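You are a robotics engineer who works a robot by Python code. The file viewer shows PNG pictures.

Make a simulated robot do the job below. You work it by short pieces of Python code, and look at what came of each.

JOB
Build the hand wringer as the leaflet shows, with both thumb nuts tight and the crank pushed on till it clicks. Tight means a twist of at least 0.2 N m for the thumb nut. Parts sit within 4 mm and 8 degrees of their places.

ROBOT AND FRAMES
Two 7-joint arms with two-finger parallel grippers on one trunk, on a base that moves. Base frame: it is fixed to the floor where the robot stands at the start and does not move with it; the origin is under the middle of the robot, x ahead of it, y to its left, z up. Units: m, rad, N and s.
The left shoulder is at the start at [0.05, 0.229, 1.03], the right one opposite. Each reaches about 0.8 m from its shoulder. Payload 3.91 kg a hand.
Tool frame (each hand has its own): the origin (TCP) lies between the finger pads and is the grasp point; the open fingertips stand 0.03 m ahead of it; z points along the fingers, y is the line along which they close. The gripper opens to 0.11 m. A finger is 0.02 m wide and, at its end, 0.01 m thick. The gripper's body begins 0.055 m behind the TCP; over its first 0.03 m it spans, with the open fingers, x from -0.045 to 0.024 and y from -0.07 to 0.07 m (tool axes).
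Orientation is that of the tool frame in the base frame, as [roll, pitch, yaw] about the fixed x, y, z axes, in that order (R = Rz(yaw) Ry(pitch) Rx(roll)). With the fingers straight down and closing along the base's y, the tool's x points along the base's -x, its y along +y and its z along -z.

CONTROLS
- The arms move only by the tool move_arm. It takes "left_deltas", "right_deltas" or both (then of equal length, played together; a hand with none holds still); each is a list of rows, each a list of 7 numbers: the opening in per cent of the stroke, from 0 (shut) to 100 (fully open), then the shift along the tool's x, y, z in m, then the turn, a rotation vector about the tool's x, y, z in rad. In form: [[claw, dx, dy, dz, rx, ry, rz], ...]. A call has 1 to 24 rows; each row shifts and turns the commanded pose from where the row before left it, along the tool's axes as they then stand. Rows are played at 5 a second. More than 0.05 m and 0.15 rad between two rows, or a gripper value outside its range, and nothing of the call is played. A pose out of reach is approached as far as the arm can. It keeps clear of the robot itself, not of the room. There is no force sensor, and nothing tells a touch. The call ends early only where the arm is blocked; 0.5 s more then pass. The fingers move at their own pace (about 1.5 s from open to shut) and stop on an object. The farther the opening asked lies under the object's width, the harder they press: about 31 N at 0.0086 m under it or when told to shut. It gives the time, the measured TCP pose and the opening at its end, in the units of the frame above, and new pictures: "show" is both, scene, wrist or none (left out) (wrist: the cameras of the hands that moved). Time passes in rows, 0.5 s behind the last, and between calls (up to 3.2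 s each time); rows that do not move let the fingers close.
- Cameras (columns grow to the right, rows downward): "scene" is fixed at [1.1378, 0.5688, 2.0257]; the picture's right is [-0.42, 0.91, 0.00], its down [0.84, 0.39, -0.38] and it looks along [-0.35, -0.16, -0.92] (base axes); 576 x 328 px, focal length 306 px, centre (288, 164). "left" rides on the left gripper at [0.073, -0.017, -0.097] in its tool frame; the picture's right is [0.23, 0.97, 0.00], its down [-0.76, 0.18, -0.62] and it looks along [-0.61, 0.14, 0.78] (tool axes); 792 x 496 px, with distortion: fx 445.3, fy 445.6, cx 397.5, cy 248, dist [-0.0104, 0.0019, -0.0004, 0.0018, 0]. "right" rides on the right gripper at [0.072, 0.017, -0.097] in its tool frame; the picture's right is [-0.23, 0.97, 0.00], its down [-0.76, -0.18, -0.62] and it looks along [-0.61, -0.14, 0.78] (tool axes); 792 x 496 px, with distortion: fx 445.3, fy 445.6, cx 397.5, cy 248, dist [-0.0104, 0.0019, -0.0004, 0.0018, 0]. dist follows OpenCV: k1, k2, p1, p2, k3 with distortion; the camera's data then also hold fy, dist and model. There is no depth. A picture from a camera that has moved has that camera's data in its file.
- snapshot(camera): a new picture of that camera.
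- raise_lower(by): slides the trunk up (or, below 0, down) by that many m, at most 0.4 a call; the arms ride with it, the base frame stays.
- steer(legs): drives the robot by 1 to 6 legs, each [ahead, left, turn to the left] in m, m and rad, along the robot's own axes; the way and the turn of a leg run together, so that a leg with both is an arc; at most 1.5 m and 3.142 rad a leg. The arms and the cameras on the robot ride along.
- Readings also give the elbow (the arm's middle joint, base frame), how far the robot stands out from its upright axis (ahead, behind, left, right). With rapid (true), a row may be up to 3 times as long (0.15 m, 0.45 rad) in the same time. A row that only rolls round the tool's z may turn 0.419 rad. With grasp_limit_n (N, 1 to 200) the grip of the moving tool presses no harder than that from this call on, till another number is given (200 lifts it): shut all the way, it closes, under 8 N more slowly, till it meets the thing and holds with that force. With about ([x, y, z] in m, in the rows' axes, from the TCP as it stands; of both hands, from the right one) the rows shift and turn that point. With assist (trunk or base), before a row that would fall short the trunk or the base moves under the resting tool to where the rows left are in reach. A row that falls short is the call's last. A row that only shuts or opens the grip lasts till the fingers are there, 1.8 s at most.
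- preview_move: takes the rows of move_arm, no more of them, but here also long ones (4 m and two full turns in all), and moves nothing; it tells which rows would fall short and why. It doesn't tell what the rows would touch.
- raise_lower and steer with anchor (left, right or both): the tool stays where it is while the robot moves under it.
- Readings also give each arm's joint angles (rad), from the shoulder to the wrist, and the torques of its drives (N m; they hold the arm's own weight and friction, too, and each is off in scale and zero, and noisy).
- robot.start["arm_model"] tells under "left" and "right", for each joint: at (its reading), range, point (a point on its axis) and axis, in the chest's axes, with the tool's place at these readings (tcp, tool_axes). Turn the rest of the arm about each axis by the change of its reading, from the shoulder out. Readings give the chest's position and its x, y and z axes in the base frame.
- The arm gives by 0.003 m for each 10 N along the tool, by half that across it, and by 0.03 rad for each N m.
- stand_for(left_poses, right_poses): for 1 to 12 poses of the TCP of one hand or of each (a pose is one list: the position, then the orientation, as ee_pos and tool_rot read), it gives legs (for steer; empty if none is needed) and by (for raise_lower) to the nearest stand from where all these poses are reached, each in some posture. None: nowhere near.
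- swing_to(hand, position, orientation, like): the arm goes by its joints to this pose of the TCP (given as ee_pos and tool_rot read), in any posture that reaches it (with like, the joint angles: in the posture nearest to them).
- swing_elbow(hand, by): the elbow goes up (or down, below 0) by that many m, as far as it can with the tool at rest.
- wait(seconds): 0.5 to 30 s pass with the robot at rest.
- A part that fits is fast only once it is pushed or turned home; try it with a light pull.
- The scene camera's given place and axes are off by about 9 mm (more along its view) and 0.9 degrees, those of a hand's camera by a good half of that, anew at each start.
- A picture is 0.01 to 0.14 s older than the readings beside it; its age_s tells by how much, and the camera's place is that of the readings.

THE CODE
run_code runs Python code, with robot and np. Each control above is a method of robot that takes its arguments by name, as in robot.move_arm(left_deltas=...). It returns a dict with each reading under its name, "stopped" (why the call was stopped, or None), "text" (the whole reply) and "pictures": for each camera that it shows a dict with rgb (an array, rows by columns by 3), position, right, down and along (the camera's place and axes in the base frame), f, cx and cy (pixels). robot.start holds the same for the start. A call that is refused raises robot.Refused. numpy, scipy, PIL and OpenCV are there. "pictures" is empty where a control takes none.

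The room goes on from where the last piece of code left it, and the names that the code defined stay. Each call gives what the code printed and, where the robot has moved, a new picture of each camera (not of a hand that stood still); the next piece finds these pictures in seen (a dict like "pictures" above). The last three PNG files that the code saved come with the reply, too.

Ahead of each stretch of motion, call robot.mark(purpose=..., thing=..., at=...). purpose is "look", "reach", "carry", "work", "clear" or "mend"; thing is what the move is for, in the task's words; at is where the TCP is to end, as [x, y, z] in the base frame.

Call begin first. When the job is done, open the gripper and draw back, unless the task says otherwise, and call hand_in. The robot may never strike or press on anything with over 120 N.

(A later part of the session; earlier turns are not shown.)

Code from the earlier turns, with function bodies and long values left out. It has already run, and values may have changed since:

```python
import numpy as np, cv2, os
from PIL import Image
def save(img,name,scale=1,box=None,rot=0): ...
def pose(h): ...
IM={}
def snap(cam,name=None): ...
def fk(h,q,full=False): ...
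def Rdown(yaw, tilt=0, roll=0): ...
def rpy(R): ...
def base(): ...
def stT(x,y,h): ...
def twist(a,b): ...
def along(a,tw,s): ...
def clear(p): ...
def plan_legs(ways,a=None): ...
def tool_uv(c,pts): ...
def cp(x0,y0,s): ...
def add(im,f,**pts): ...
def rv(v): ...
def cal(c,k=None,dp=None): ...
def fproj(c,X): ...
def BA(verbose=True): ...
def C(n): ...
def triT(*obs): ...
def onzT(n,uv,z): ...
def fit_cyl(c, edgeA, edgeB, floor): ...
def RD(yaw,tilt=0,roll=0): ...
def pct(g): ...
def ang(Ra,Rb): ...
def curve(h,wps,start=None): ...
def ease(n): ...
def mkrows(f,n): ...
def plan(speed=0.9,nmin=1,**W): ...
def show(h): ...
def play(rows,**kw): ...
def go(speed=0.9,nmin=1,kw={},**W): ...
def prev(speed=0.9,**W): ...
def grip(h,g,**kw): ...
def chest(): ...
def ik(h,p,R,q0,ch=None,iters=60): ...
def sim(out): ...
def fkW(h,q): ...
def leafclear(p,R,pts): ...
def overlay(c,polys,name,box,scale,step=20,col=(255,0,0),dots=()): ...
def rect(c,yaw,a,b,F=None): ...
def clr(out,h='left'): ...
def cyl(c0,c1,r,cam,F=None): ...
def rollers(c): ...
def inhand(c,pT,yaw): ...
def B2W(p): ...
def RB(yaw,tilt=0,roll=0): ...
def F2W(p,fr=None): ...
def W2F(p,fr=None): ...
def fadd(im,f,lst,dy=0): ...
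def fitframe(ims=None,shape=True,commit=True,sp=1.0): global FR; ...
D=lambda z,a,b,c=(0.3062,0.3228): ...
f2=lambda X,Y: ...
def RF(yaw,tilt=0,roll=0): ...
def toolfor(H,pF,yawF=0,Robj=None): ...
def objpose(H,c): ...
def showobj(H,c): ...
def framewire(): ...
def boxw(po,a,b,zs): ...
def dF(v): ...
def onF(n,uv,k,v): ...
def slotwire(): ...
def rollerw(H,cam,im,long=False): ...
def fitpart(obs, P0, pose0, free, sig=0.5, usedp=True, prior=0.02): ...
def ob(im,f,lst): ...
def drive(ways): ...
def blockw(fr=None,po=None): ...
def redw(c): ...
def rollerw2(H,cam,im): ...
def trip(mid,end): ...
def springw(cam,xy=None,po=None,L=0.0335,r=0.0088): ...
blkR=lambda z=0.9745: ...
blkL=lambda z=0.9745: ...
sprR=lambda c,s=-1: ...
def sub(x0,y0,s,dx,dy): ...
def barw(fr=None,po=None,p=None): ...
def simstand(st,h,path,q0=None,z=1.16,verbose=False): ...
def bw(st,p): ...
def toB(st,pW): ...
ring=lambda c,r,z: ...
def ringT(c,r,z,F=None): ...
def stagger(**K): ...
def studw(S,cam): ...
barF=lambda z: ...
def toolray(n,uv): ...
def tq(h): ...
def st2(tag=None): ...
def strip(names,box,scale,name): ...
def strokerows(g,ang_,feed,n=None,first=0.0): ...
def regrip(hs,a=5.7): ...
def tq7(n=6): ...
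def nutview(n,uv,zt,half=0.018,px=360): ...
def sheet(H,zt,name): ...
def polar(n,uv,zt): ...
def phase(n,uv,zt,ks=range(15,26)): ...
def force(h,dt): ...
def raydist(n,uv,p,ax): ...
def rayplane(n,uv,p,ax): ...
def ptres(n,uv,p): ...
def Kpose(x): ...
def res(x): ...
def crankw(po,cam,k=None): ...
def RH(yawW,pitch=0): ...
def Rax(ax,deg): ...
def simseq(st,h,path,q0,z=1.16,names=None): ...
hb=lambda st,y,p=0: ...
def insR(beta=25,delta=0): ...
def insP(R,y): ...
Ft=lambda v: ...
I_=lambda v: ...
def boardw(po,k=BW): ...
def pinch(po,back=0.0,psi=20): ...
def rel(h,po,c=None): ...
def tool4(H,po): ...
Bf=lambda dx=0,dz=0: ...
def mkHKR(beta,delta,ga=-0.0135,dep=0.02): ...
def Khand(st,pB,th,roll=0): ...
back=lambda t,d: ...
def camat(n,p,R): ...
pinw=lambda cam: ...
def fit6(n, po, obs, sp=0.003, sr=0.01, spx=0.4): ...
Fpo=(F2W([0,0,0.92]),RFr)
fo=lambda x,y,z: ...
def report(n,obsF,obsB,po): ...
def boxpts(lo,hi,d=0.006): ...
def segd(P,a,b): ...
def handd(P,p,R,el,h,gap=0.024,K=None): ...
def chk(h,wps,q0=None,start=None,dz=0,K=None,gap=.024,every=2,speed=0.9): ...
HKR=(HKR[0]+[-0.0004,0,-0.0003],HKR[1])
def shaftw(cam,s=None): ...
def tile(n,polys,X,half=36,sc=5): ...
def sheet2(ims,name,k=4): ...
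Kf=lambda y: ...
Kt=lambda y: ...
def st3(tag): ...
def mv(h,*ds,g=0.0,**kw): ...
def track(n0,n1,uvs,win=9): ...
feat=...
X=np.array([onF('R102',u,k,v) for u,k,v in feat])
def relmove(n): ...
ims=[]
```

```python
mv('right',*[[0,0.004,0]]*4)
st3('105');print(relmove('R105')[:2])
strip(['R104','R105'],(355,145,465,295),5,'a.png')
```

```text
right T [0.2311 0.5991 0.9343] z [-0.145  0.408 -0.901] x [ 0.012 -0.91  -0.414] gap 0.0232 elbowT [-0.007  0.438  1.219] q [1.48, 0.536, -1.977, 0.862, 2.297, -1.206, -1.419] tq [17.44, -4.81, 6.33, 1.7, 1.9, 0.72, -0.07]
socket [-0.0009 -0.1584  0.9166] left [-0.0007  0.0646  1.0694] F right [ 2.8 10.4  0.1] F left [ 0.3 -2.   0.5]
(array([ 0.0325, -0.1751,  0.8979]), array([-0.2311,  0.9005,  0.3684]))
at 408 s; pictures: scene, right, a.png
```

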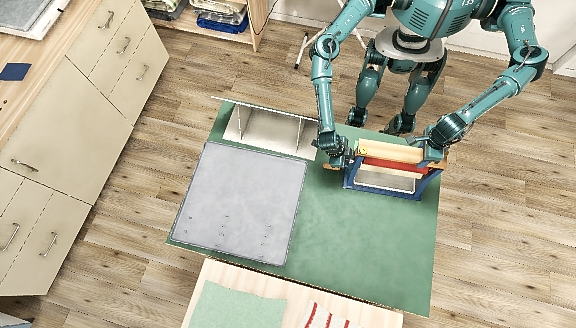

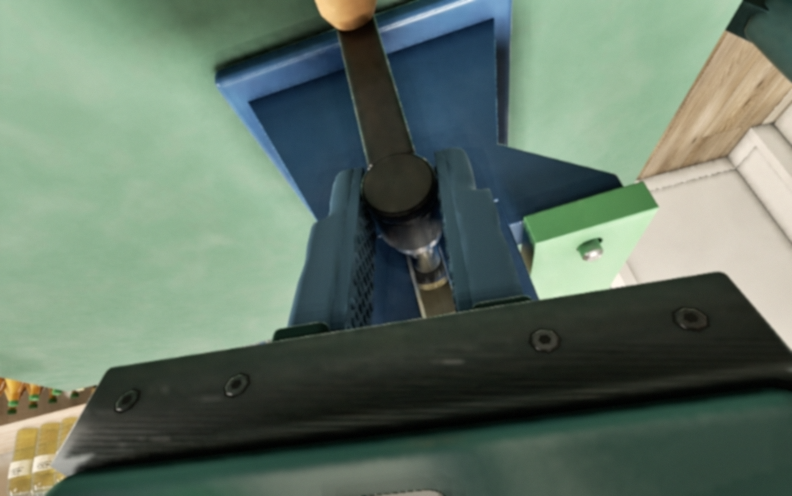

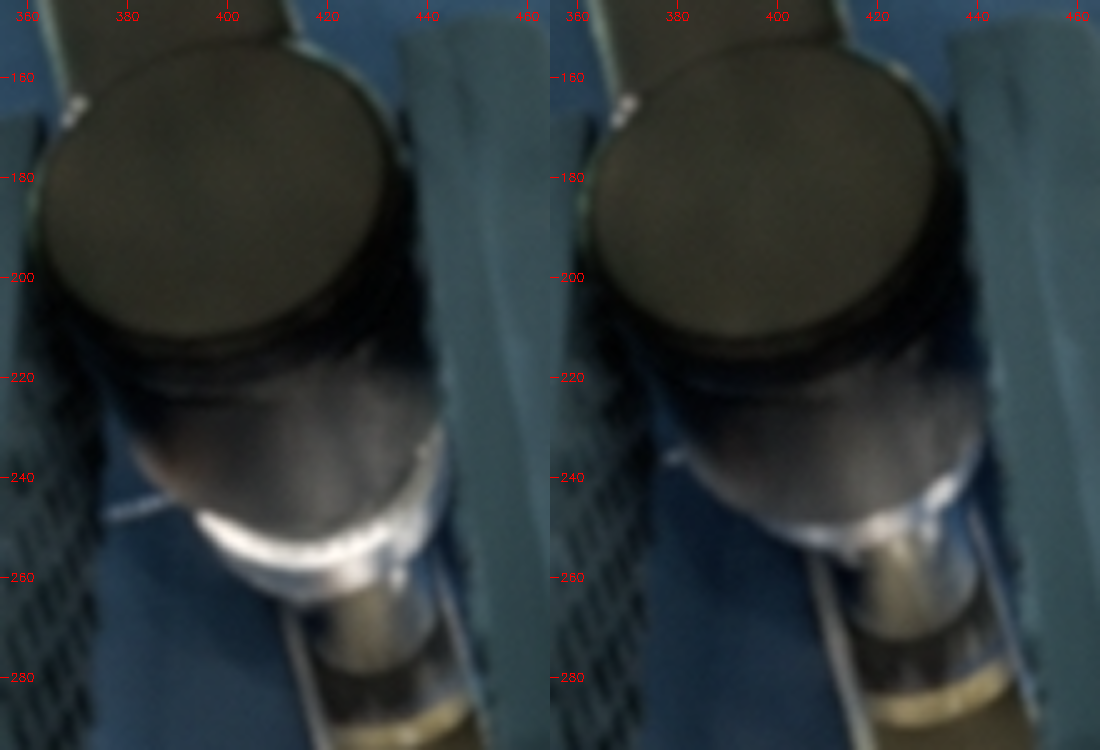

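```python
def gapview(names,gaps,name):
    rows_=[]
    for n in names:
        K=objpose(HKR,n);Fk=lambda v:K[0]+K[1]@np.array(v,float)
        rows_.append(overlay(n,[cyl([g,0,0],[g+0.007,0,0],0.01,C(n),Fk)[1] for g in gaps],None,(385,225,450,295),9,step=10))
    Image.fromarray(np.hstack(rows_)).save(name)
gapview(['R104','R105'],[0,0.003,0.011],'a.png')
def trackto(seq):
    U=[f_[0] for f_ in feat[:8]]
    for a_,b_ in zip(seq[:-1],seq[1:]): U=track(a_,b_,U,win=12)
    n=seq[-1];Fp,r_=fit6(n,Fpo,[(x-[0,0,.92],u) for x,u in zip(X[:8],U)],0.005,0.006,0.4);K=objpose(HKR,n)
    return ((K[0]-Fp[0])@Fp[1]+[0,0,.92]).round(4),(K[1][:,0]@Fp[1]).round(4),np.abs(r_).max()
for s_ in(['R102','R103'],['R102','R104'],['R102','R104','R105']): print(trackto(s_))
```

```text
(array([-0.0017, -0.1755,  0.9187]), array([-0.0031,  1.    ,  0.0037]), np.float64(0.5))
(array([-0.0013, -0.1676,  0.9188]), array([-0.0133,  0.9999,  0.0046]), np.float64(10.0))
(array([-0.0026, -0.1596,  0.9174]), array([0.025 , 0.9992, 0.0308]), np.float64(47.3))
at 408 s; pictures: a.png
```

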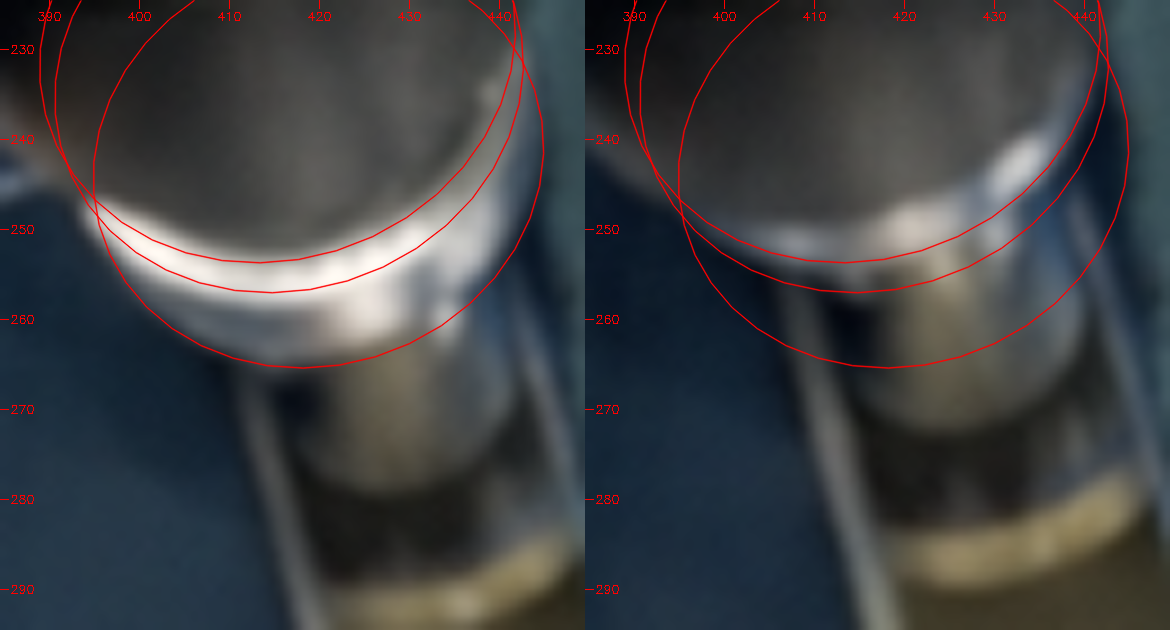

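```python
mv('right',[0,0.002,0],[0,0.002,0])
st3('106')
gapview(['R105','R106'],[0,0.003],'a.png')
strip(['R105','R106'],(300,0,480,300),3,'b.png')
```

```text
right T [0.2311 0.5991 0.9344] z [-0.145  0.406 -0.902] x [ 0.012 -0.911 -0.412] gap 0.0232 elbowT [-0.007  0.439  1.216] q [1.48, 0.534, -1.976, 0.862, 2.293, -1.206, -1.417] tq [16.87, -7.74, 8.28, 2.79, 2.78, 0.85, 0.01]
socket [-0.0009 -0.1585  0.9167] left [-0.0007  0.0646  1.0694] F right [ 4.3 15.9 -1. ] F left [-0.3 -2.4  0.5]
at 409 s; pictures: scene, a.png, b.png
```

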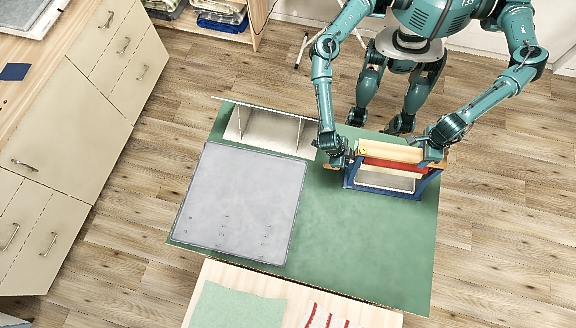

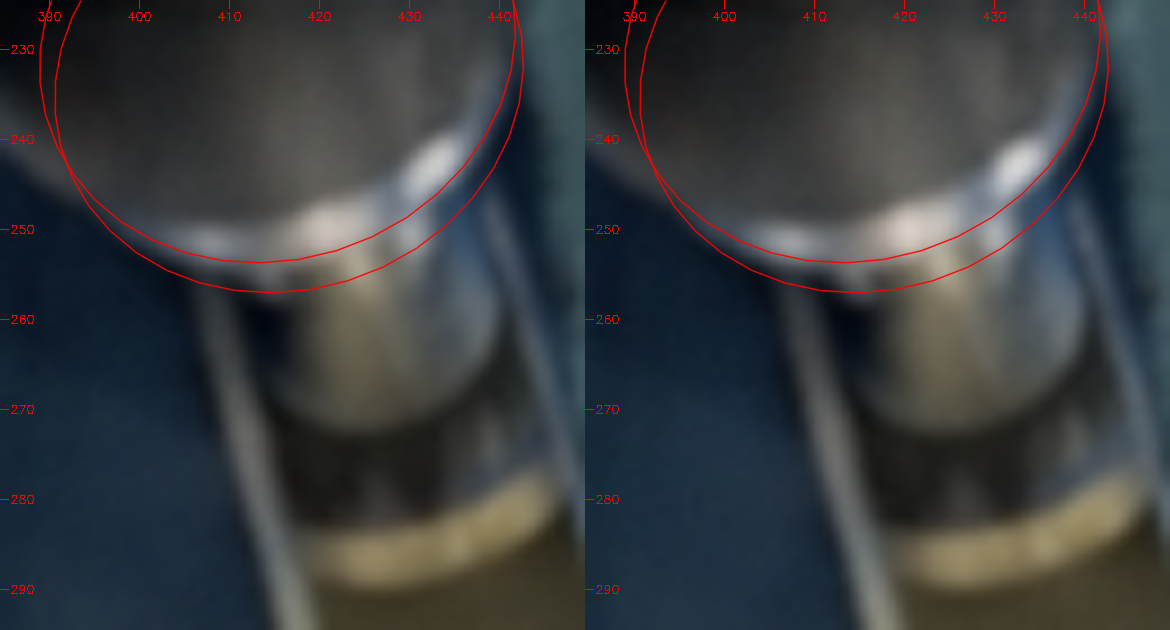

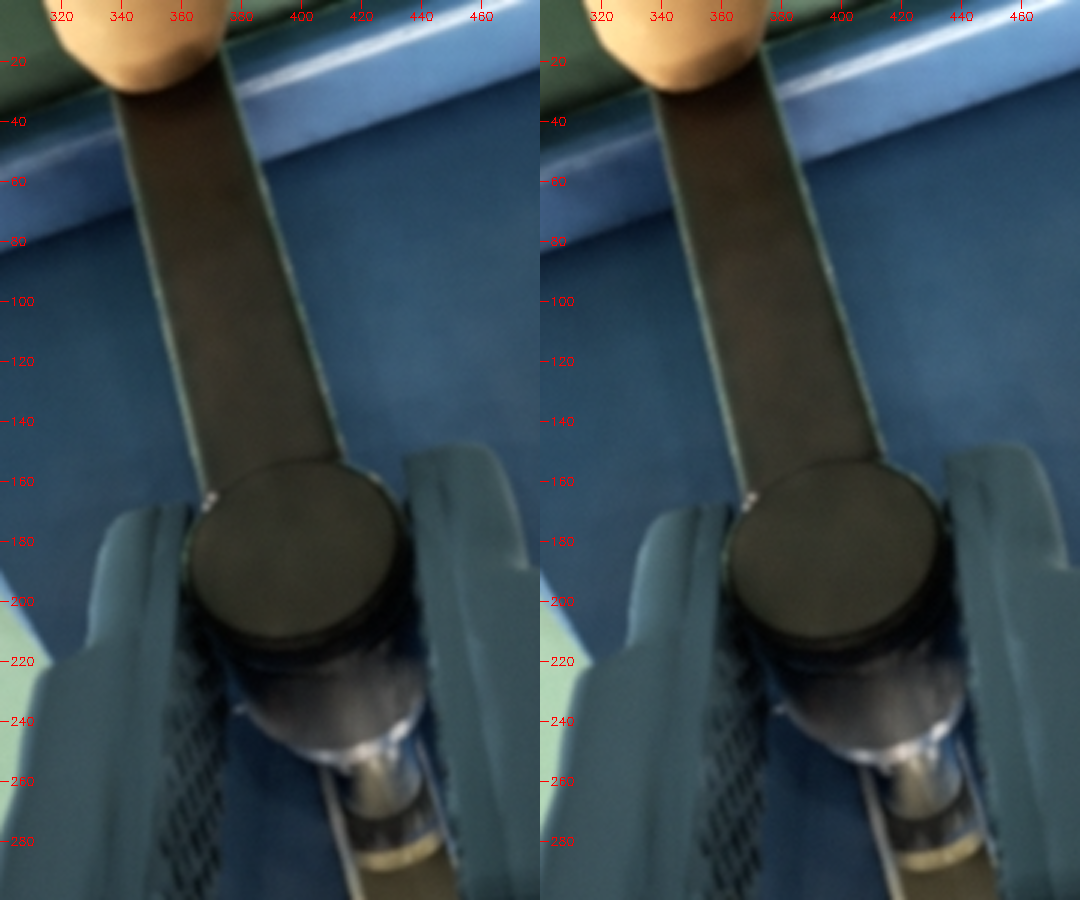

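```python
mv('right',[0,-0.006,0],[0,-0.005,0],[0,-0.002,0],[0,-0.0025,0])
st3('107')
gapview(['R106','R107'],[0,0.003],'a.png')
strip(['R106','R107'],(300,0,480,300),3,'b.png')
```

```text
right T [0.2312 0.599  0.9343] z [-0.151  0.413 -0.898] x [ 0.016 -0.907 -0.421] gap 0.0232 elbowT [-0.008  0.439  1.213] q [1.471, 0.541, -1.962, 0.857, 2.295, -1.213, -1.431] tq [17.49, 4.77, 3.78, -4.03, -0.53, 0.12, -0.17]
socket [-0.001  -0.1585  0.9168] left [-0.0007  0.0646  1.0694] F right [ 3.6 -6.5  0.9] F left [-0.   1.3  0.5]
at 410 s; pictures: scene, a.png, b.png
```

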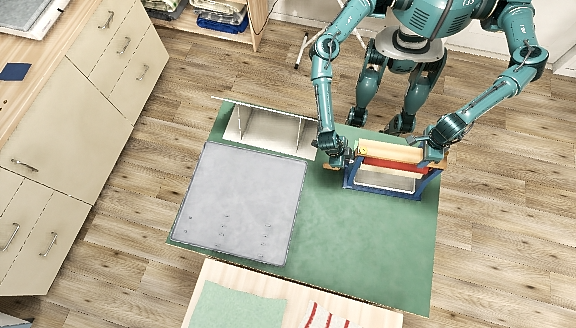

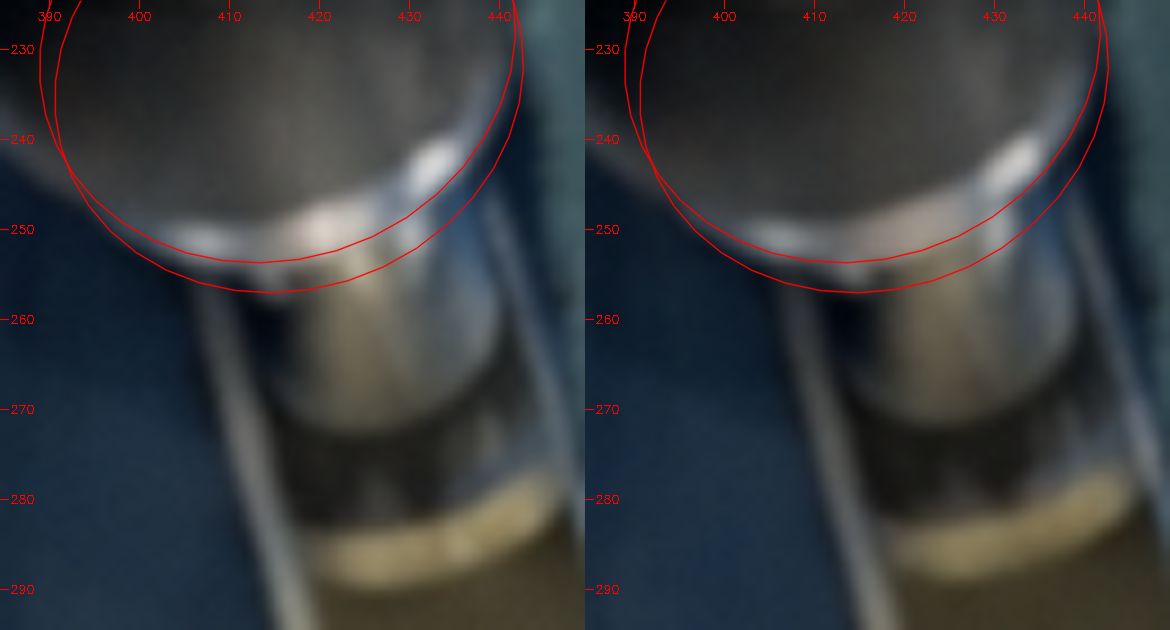

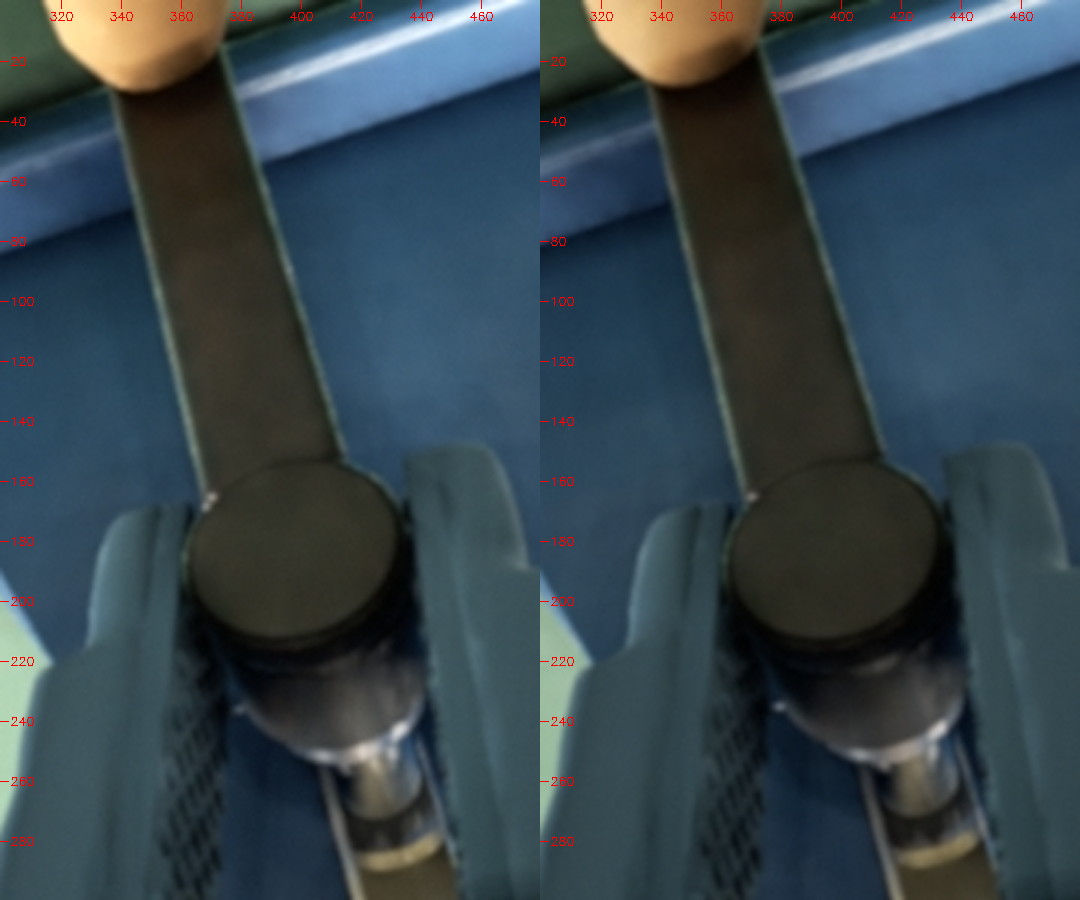

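```python
robot.mark(purpose='clear',thing='crank and top bar',at=list(B2W([0.44,-0.17,1.19])))
R=pose('right')[1];d=[float(x) for x in dF([0,0.0045,0])@R]
play({'right':[[0.0]+d+[0,0,0],[pct(0.042),0,0,0,0,0,0]],'left':[[0.0,0,0,0,0,0,0],[pct(0.078),0,0,0,0,0,0]]})
snap('right','R108');snap('left','L108')
pR,RR=pose('right');pL,RL=pose('left')
WR=[(pR+dF([0.001,-0.014,0.03]),RR,pct(0.046)),(F2W([0.015,-0.20,1.06]),Rax(dF([1,0,0]),-12)@RR,pct(0.055)),(F2W([-0.02,-0.19,1.15]),RF(75),pct(0.065)),(B2W([0.44,-0.17,1.19]),RB(35),pct(0.08))]
WL=[(pL+[0,0,0.05],RL,pct(0.08)),(B2W([0.44,0.13,1.19]),RB(10),pct(0.08))]
chk('right',WR,gap=0.046,every=1);prev(left=WL,right=WR)
strip(['R107','R108'],(280,0,500,300),3,'b.png')
```

```text
right T [0.2328 0.5994 0.9363] z [-0.14   0.418 -0.897] x [ 0.02  -0.905 -0.425] gap 0.0424 elbowT [-0.011  0.434  1.216] q [1.473, 0.548, -1.957, 0.867, 2.29, -1.206, -1.431] tq [15.14, 1.32, 4.1, -0.64, 0.45, -0.06, 0.0]
left T [0.2103 0.8426 1.0709] z [-0.002 -0.006 -1.   ] x [ 0.074 -0.997  0.006] gap 0.0784 elbowT [-0.025  1.026  1.302] q [1.765, 0.01, -1.958, 0.888, 1.972, -1.405, 2.37] tq [14.96, 0.4, 4.18, -2.22, 0.08, 0.13, -0.03]
 0 [ 0.003 -0.18   0.936] el [-0.01  0.44  1.22] [ 1.47  0.54 -1.96  0.86  2.29 -1.21 -1.43] 0.000 leaf ('arm', 0.039) frame ('body', 0.009)
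 1 [ 0.005 -0.195  0.976] el [-0.01  0.43  1.24] [ 1.56  0.58 -1.97  0.9   2.28 -1.27 -1.4 ] 0.000 leaf ('body', 0.034) frame ('fing', 0.024)
 2 [ 0.012 -0.199  1.02 ] el [-0.01  0.43  1.27] [ 1.67  0.57 -2.    0.93  2.23 -1.34 -1.31] 0.000 leaf ('body', 0.054) frame ('fing', 0.025)
 3 [ 0.015 -0.2    1.061] el [-0.01  0.44  1.29] [ 1.76  0.54 -2.04  0.94  2.18 -1.41 -1.24] 0.000 leaf ('body', 0.081) frame ('fing', 0.033)
 4 [ 0.007 -0.198  1.101] el [-0.02  0.43  1.33] [ 1.89  0.56 -2.08  1.07  2.13 -1.42 -1.05] 0.000 leaf ('fing', 0.1) frame ('fing', 0.039)
 5 [-0.009 -0.193  1.137] el [-0.03  0.43  1.36] [ 2.01  0.57 -2.12  1.21  2.08 -1.43 -0.86] 0.000 leaf ('fing', 0.11) frame ('fing', 0.055)
 6 [-0.026 -0.188  1.155] el [-0.04  0.42  1.37] [ 2.09  0.58 -2.15  1.32  2.06 -1.44 -0.68] 0.000 leaf ('fing', 0.121) frame ('fing', 0.068)
 7 [-0.044 -0.18   1.166] el [-0.05  0.41  1.39] [ 2.15  0.6  -2.16  1.41  2.07 -1.44 -0.5 ] 0.000 leaf ('fing', 0.127) frame ('fing', 0.079)
 8 [-0.064 -0.169  1.176] el [-0.06  0.41  1.4 ] [ 2.21  0.62 -2.17  1.5   2.09 -1.44 -0.31] 0.000 leaf ('fing', 0.132) frame ('fing', 0.092)
 9 [-0.087 -0.155  1.184] el [-0.07  0.41  1.41] [ 2.26  0.63 -2.18  1.59  2.12 -1.42 -0.11] 0.000 leaf ('fing', 0.142) frame ('fing', 0.105)
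10 [-0.111 -0.139  1.188] el [-0.08  0.41  1.42] [ 2.31  0.63 -2.19  1.69  2.14 -1.4   0.09] 0.000 leaf ('fing', 0.157) frame ('fing', 0.119)
11 [-0.138 -0.121  1.19 ] el [-0.09  0.41  1.43] [ 2.36  0.62 -2.19  1.8   2.17 -1.37  0.31] 0.000 leaf ('fing', 0.176) frame ('fing', 0.137)
12 rows: every row is in reach
at 411 s; pictures: scene, right, left, b.png
```

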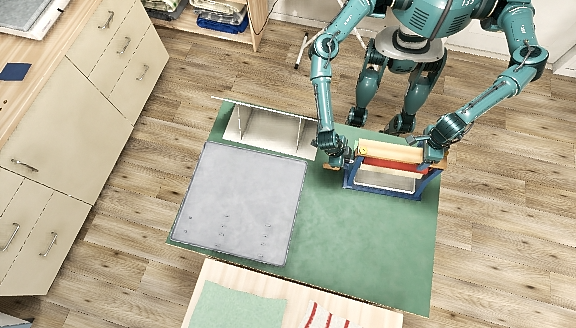

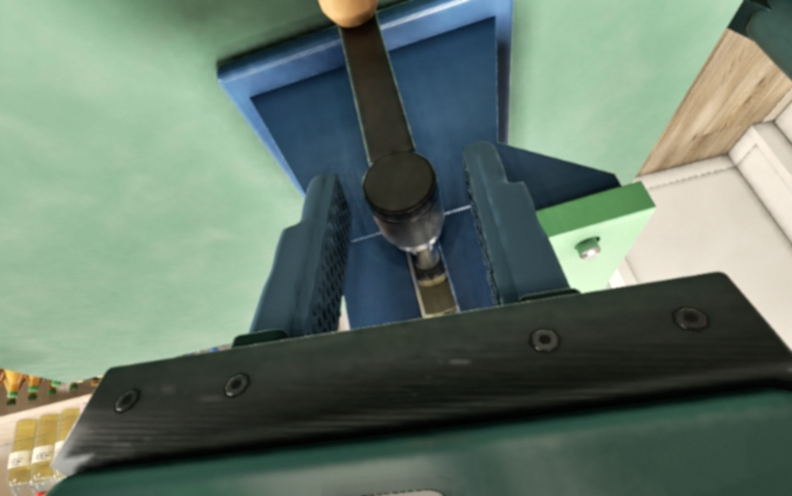

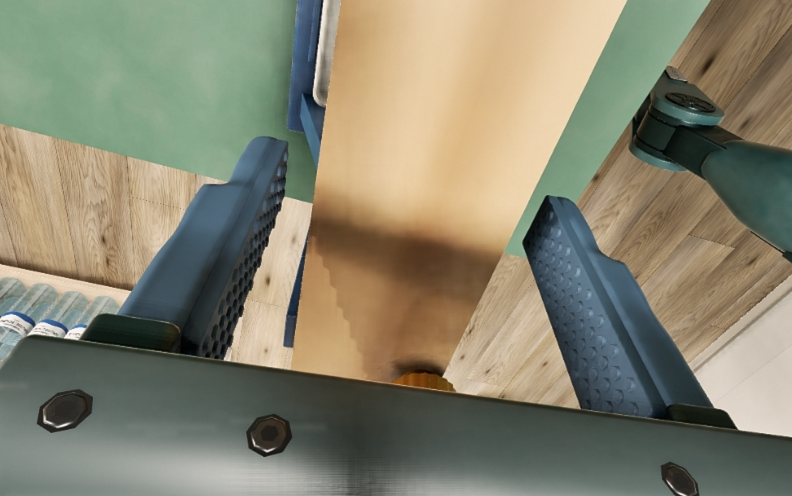

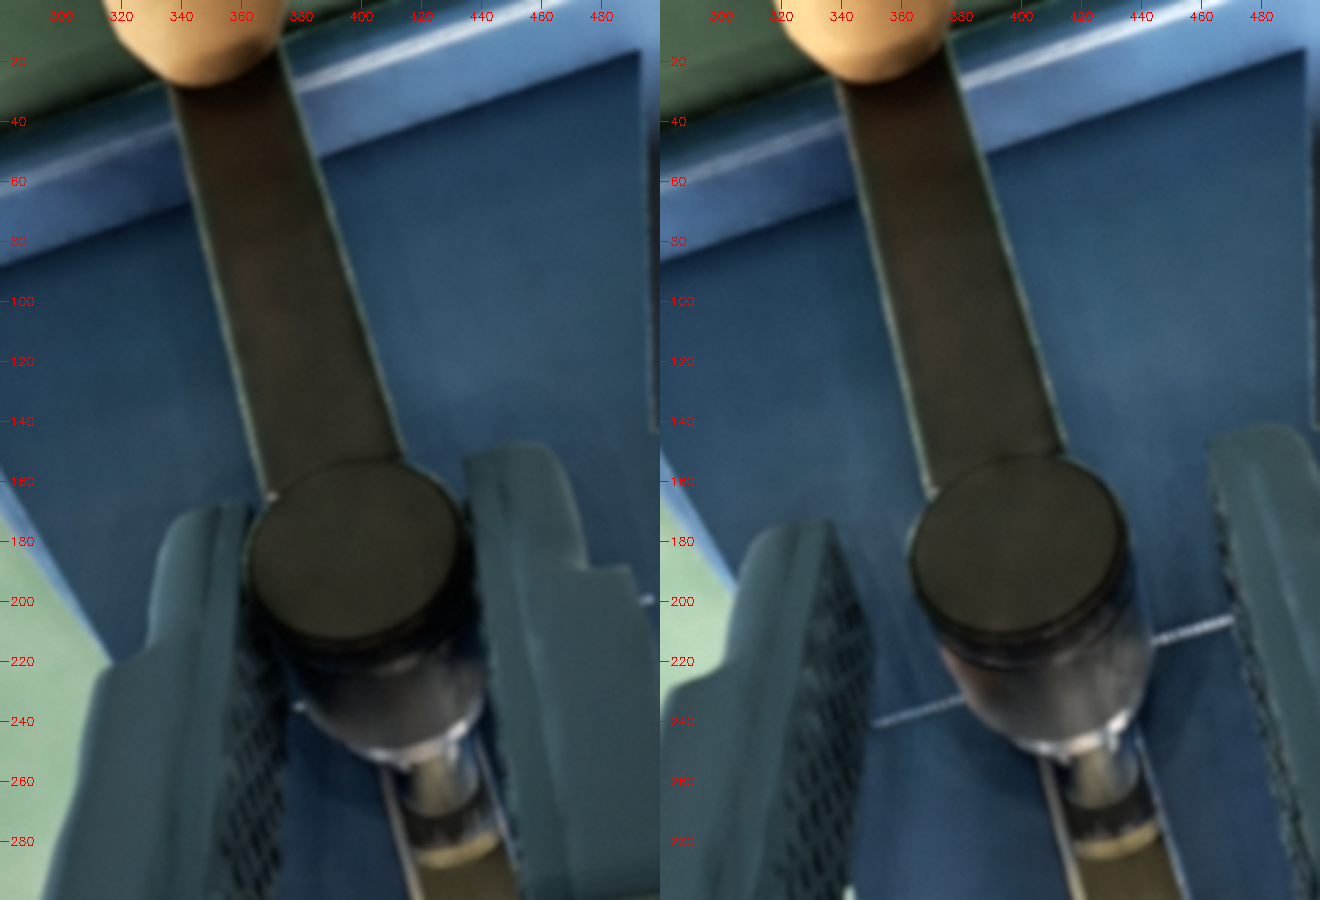

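```python
WR[-1]=(B2W([0.44,-0.20,1.18]),RB(10),pct(0.08))
WL[-1]=(B2W([0.44,0.08,1.18]),RB(0),pct(0.08))
prev(left=WL,right=WR)
go(left=WL,right=WR)
snap('right','R109');snap('left','L109');snap('scene','S109')
overlay('R109',crankw(Kf(-0.158),C('R109'))+shaftw(C('R109'))[4:],'a.png',(260,40,520,260),4.5)
overlay('L109',framewire()+boardw(Bf()),'b.png',(0,0,520,360),2.4,step=50)
save(IM['S109']['rgb'],'s.png',2)
```

```text
15 rows: every row is in reach
left T [0.0672 0.8968 1.1793] z [ 0.006  0.004 -1.   ] x [-0.996 -0.083 -0.006] gap 0.0803 elbowT [-0.081  1.161  1.367] q [1.998, 0.469, -1.737, 1.712, 1.944, -1.553, 1.206] tq [11.63, 0.36, 5.36, -2.15, 0.1, 0.03, -0.03]
right T [0.0901 0.6185 1.1791] z [-0.002 -0.002 -1.   ] x [-0.967 -0.255  0.002] gap 0.0798 elbowT [-0.09   0.383  1.409] q [2.323, 0.723, -2.166, 1.826, 2.087, -1.41, 0.717] tq [10.73, -2.28, 4.84, -2.63, 0.08, -0.15, -0.08]
at 414 s; pictures: scene, right, left, a.png, b.png, s.png
```

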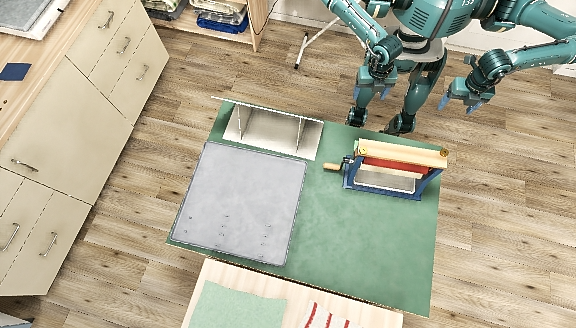

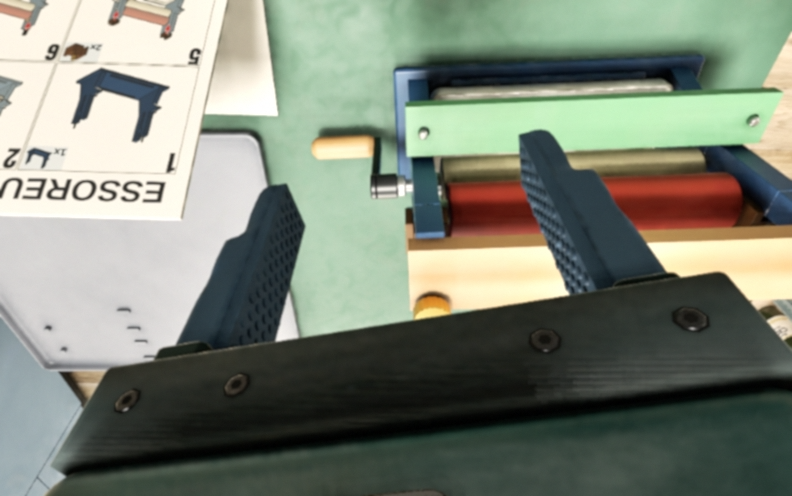

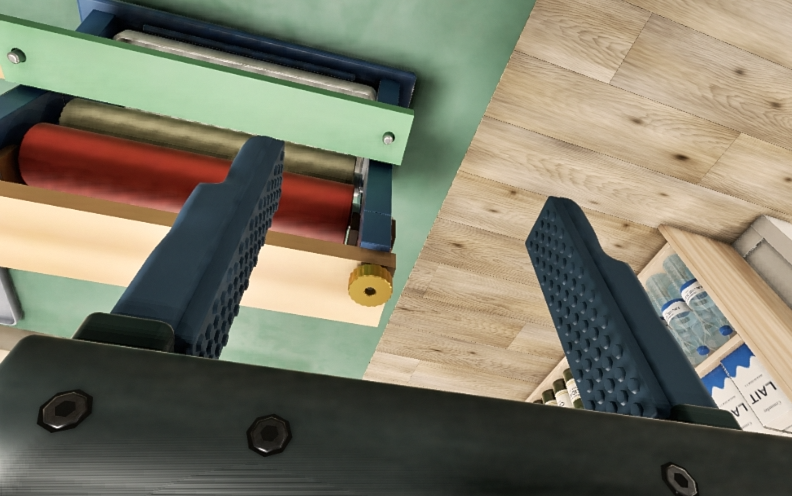

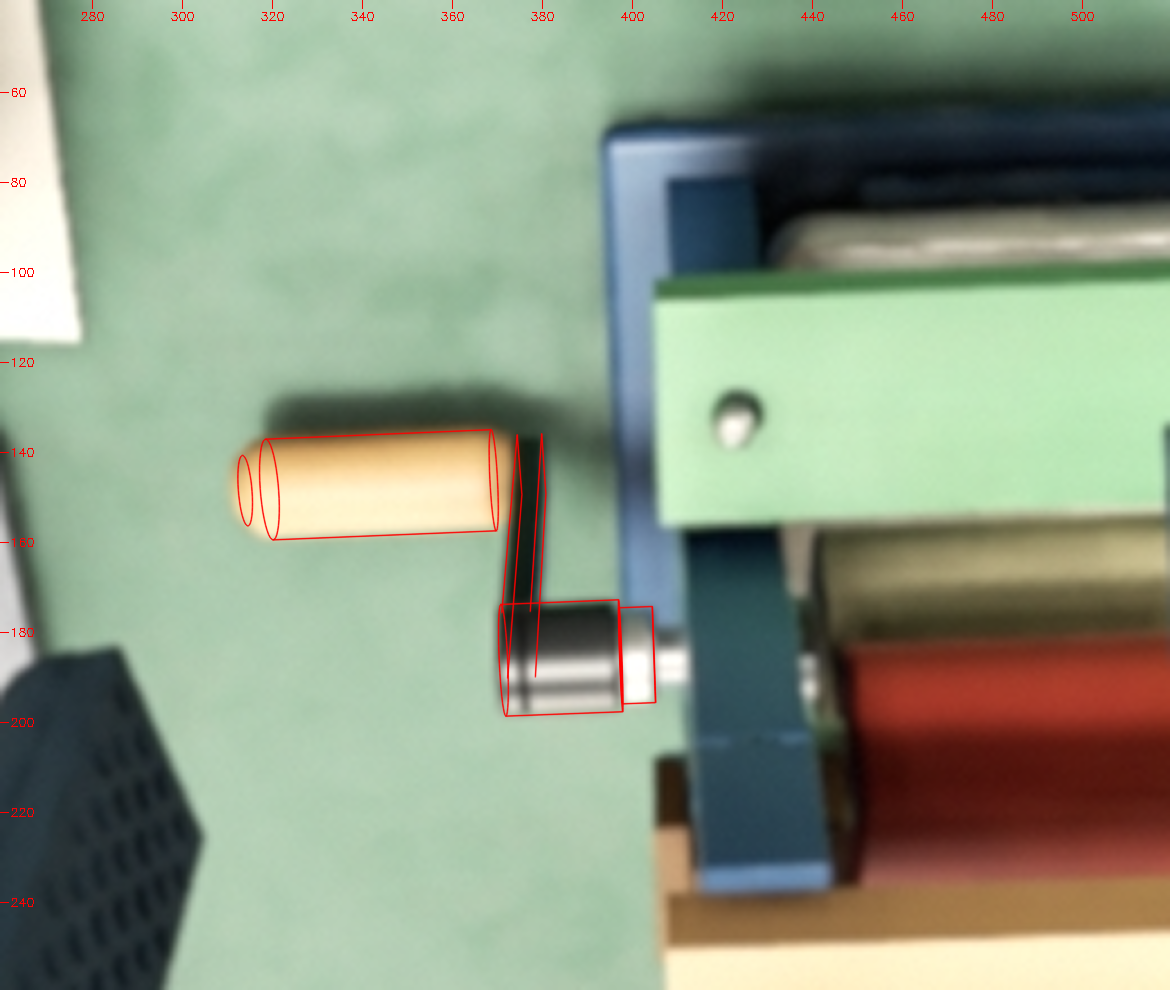

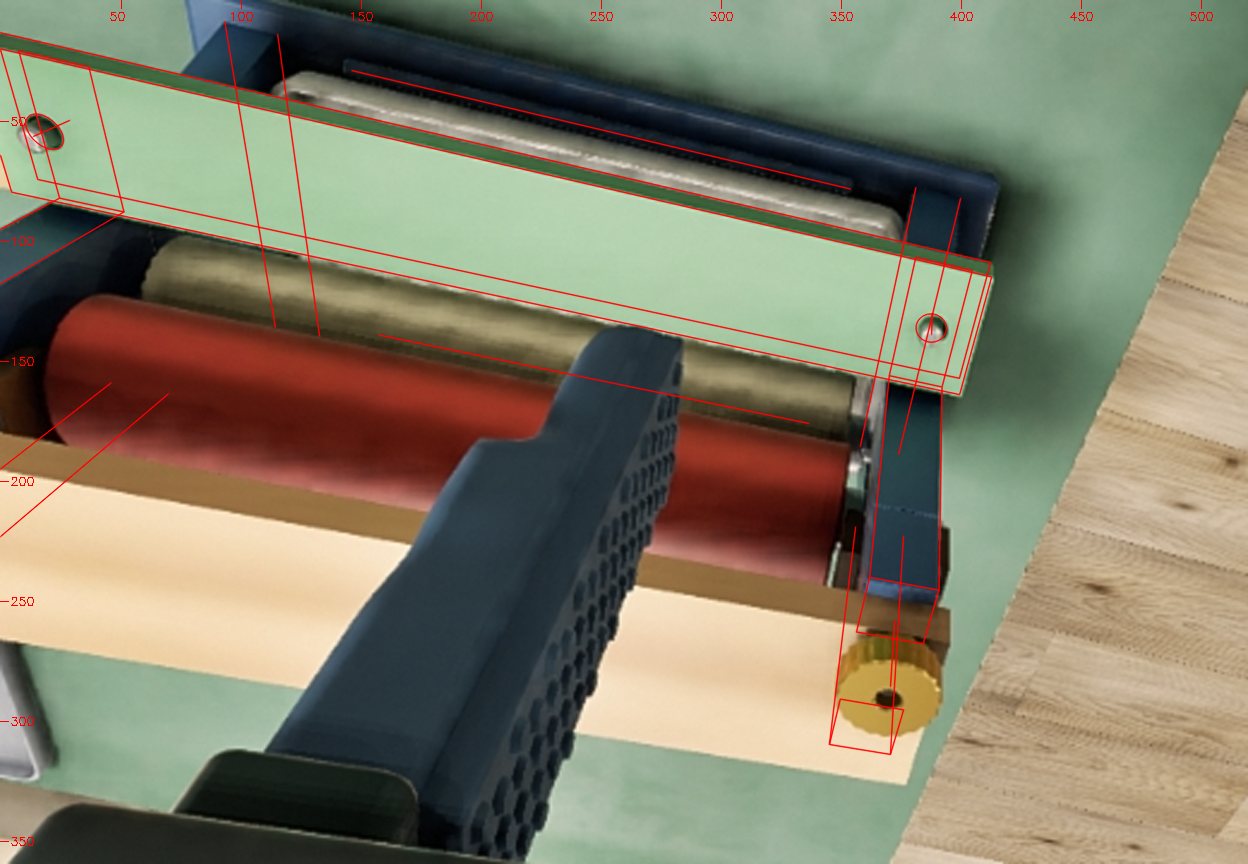

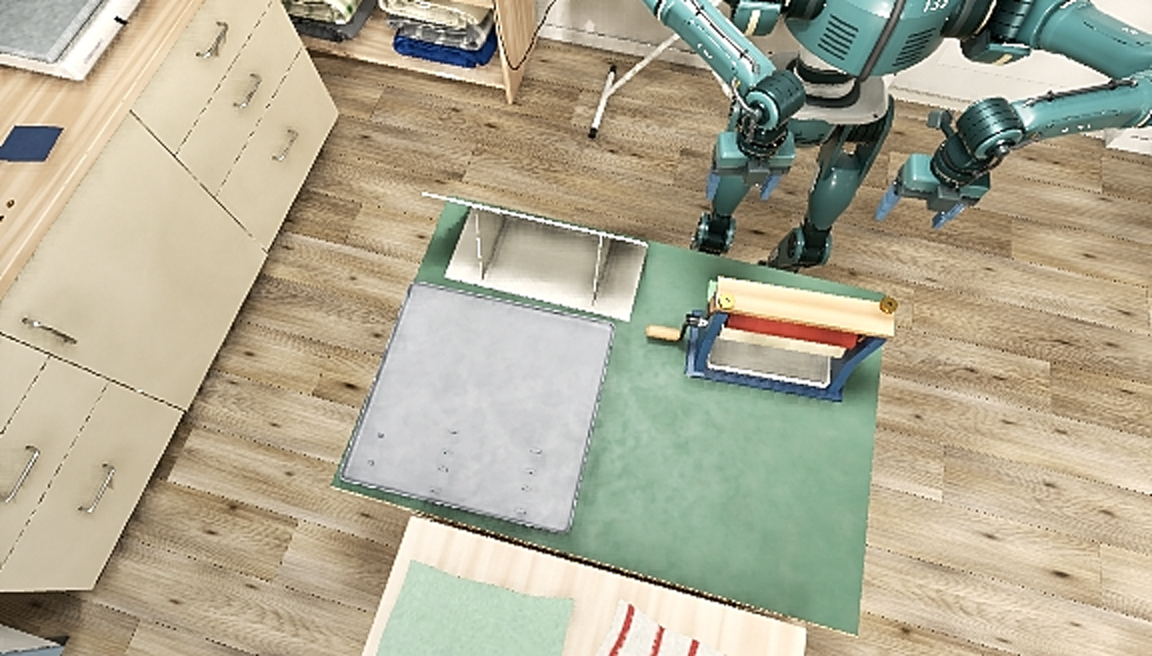

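Request:
hand_in()

```text
Handed in.
```

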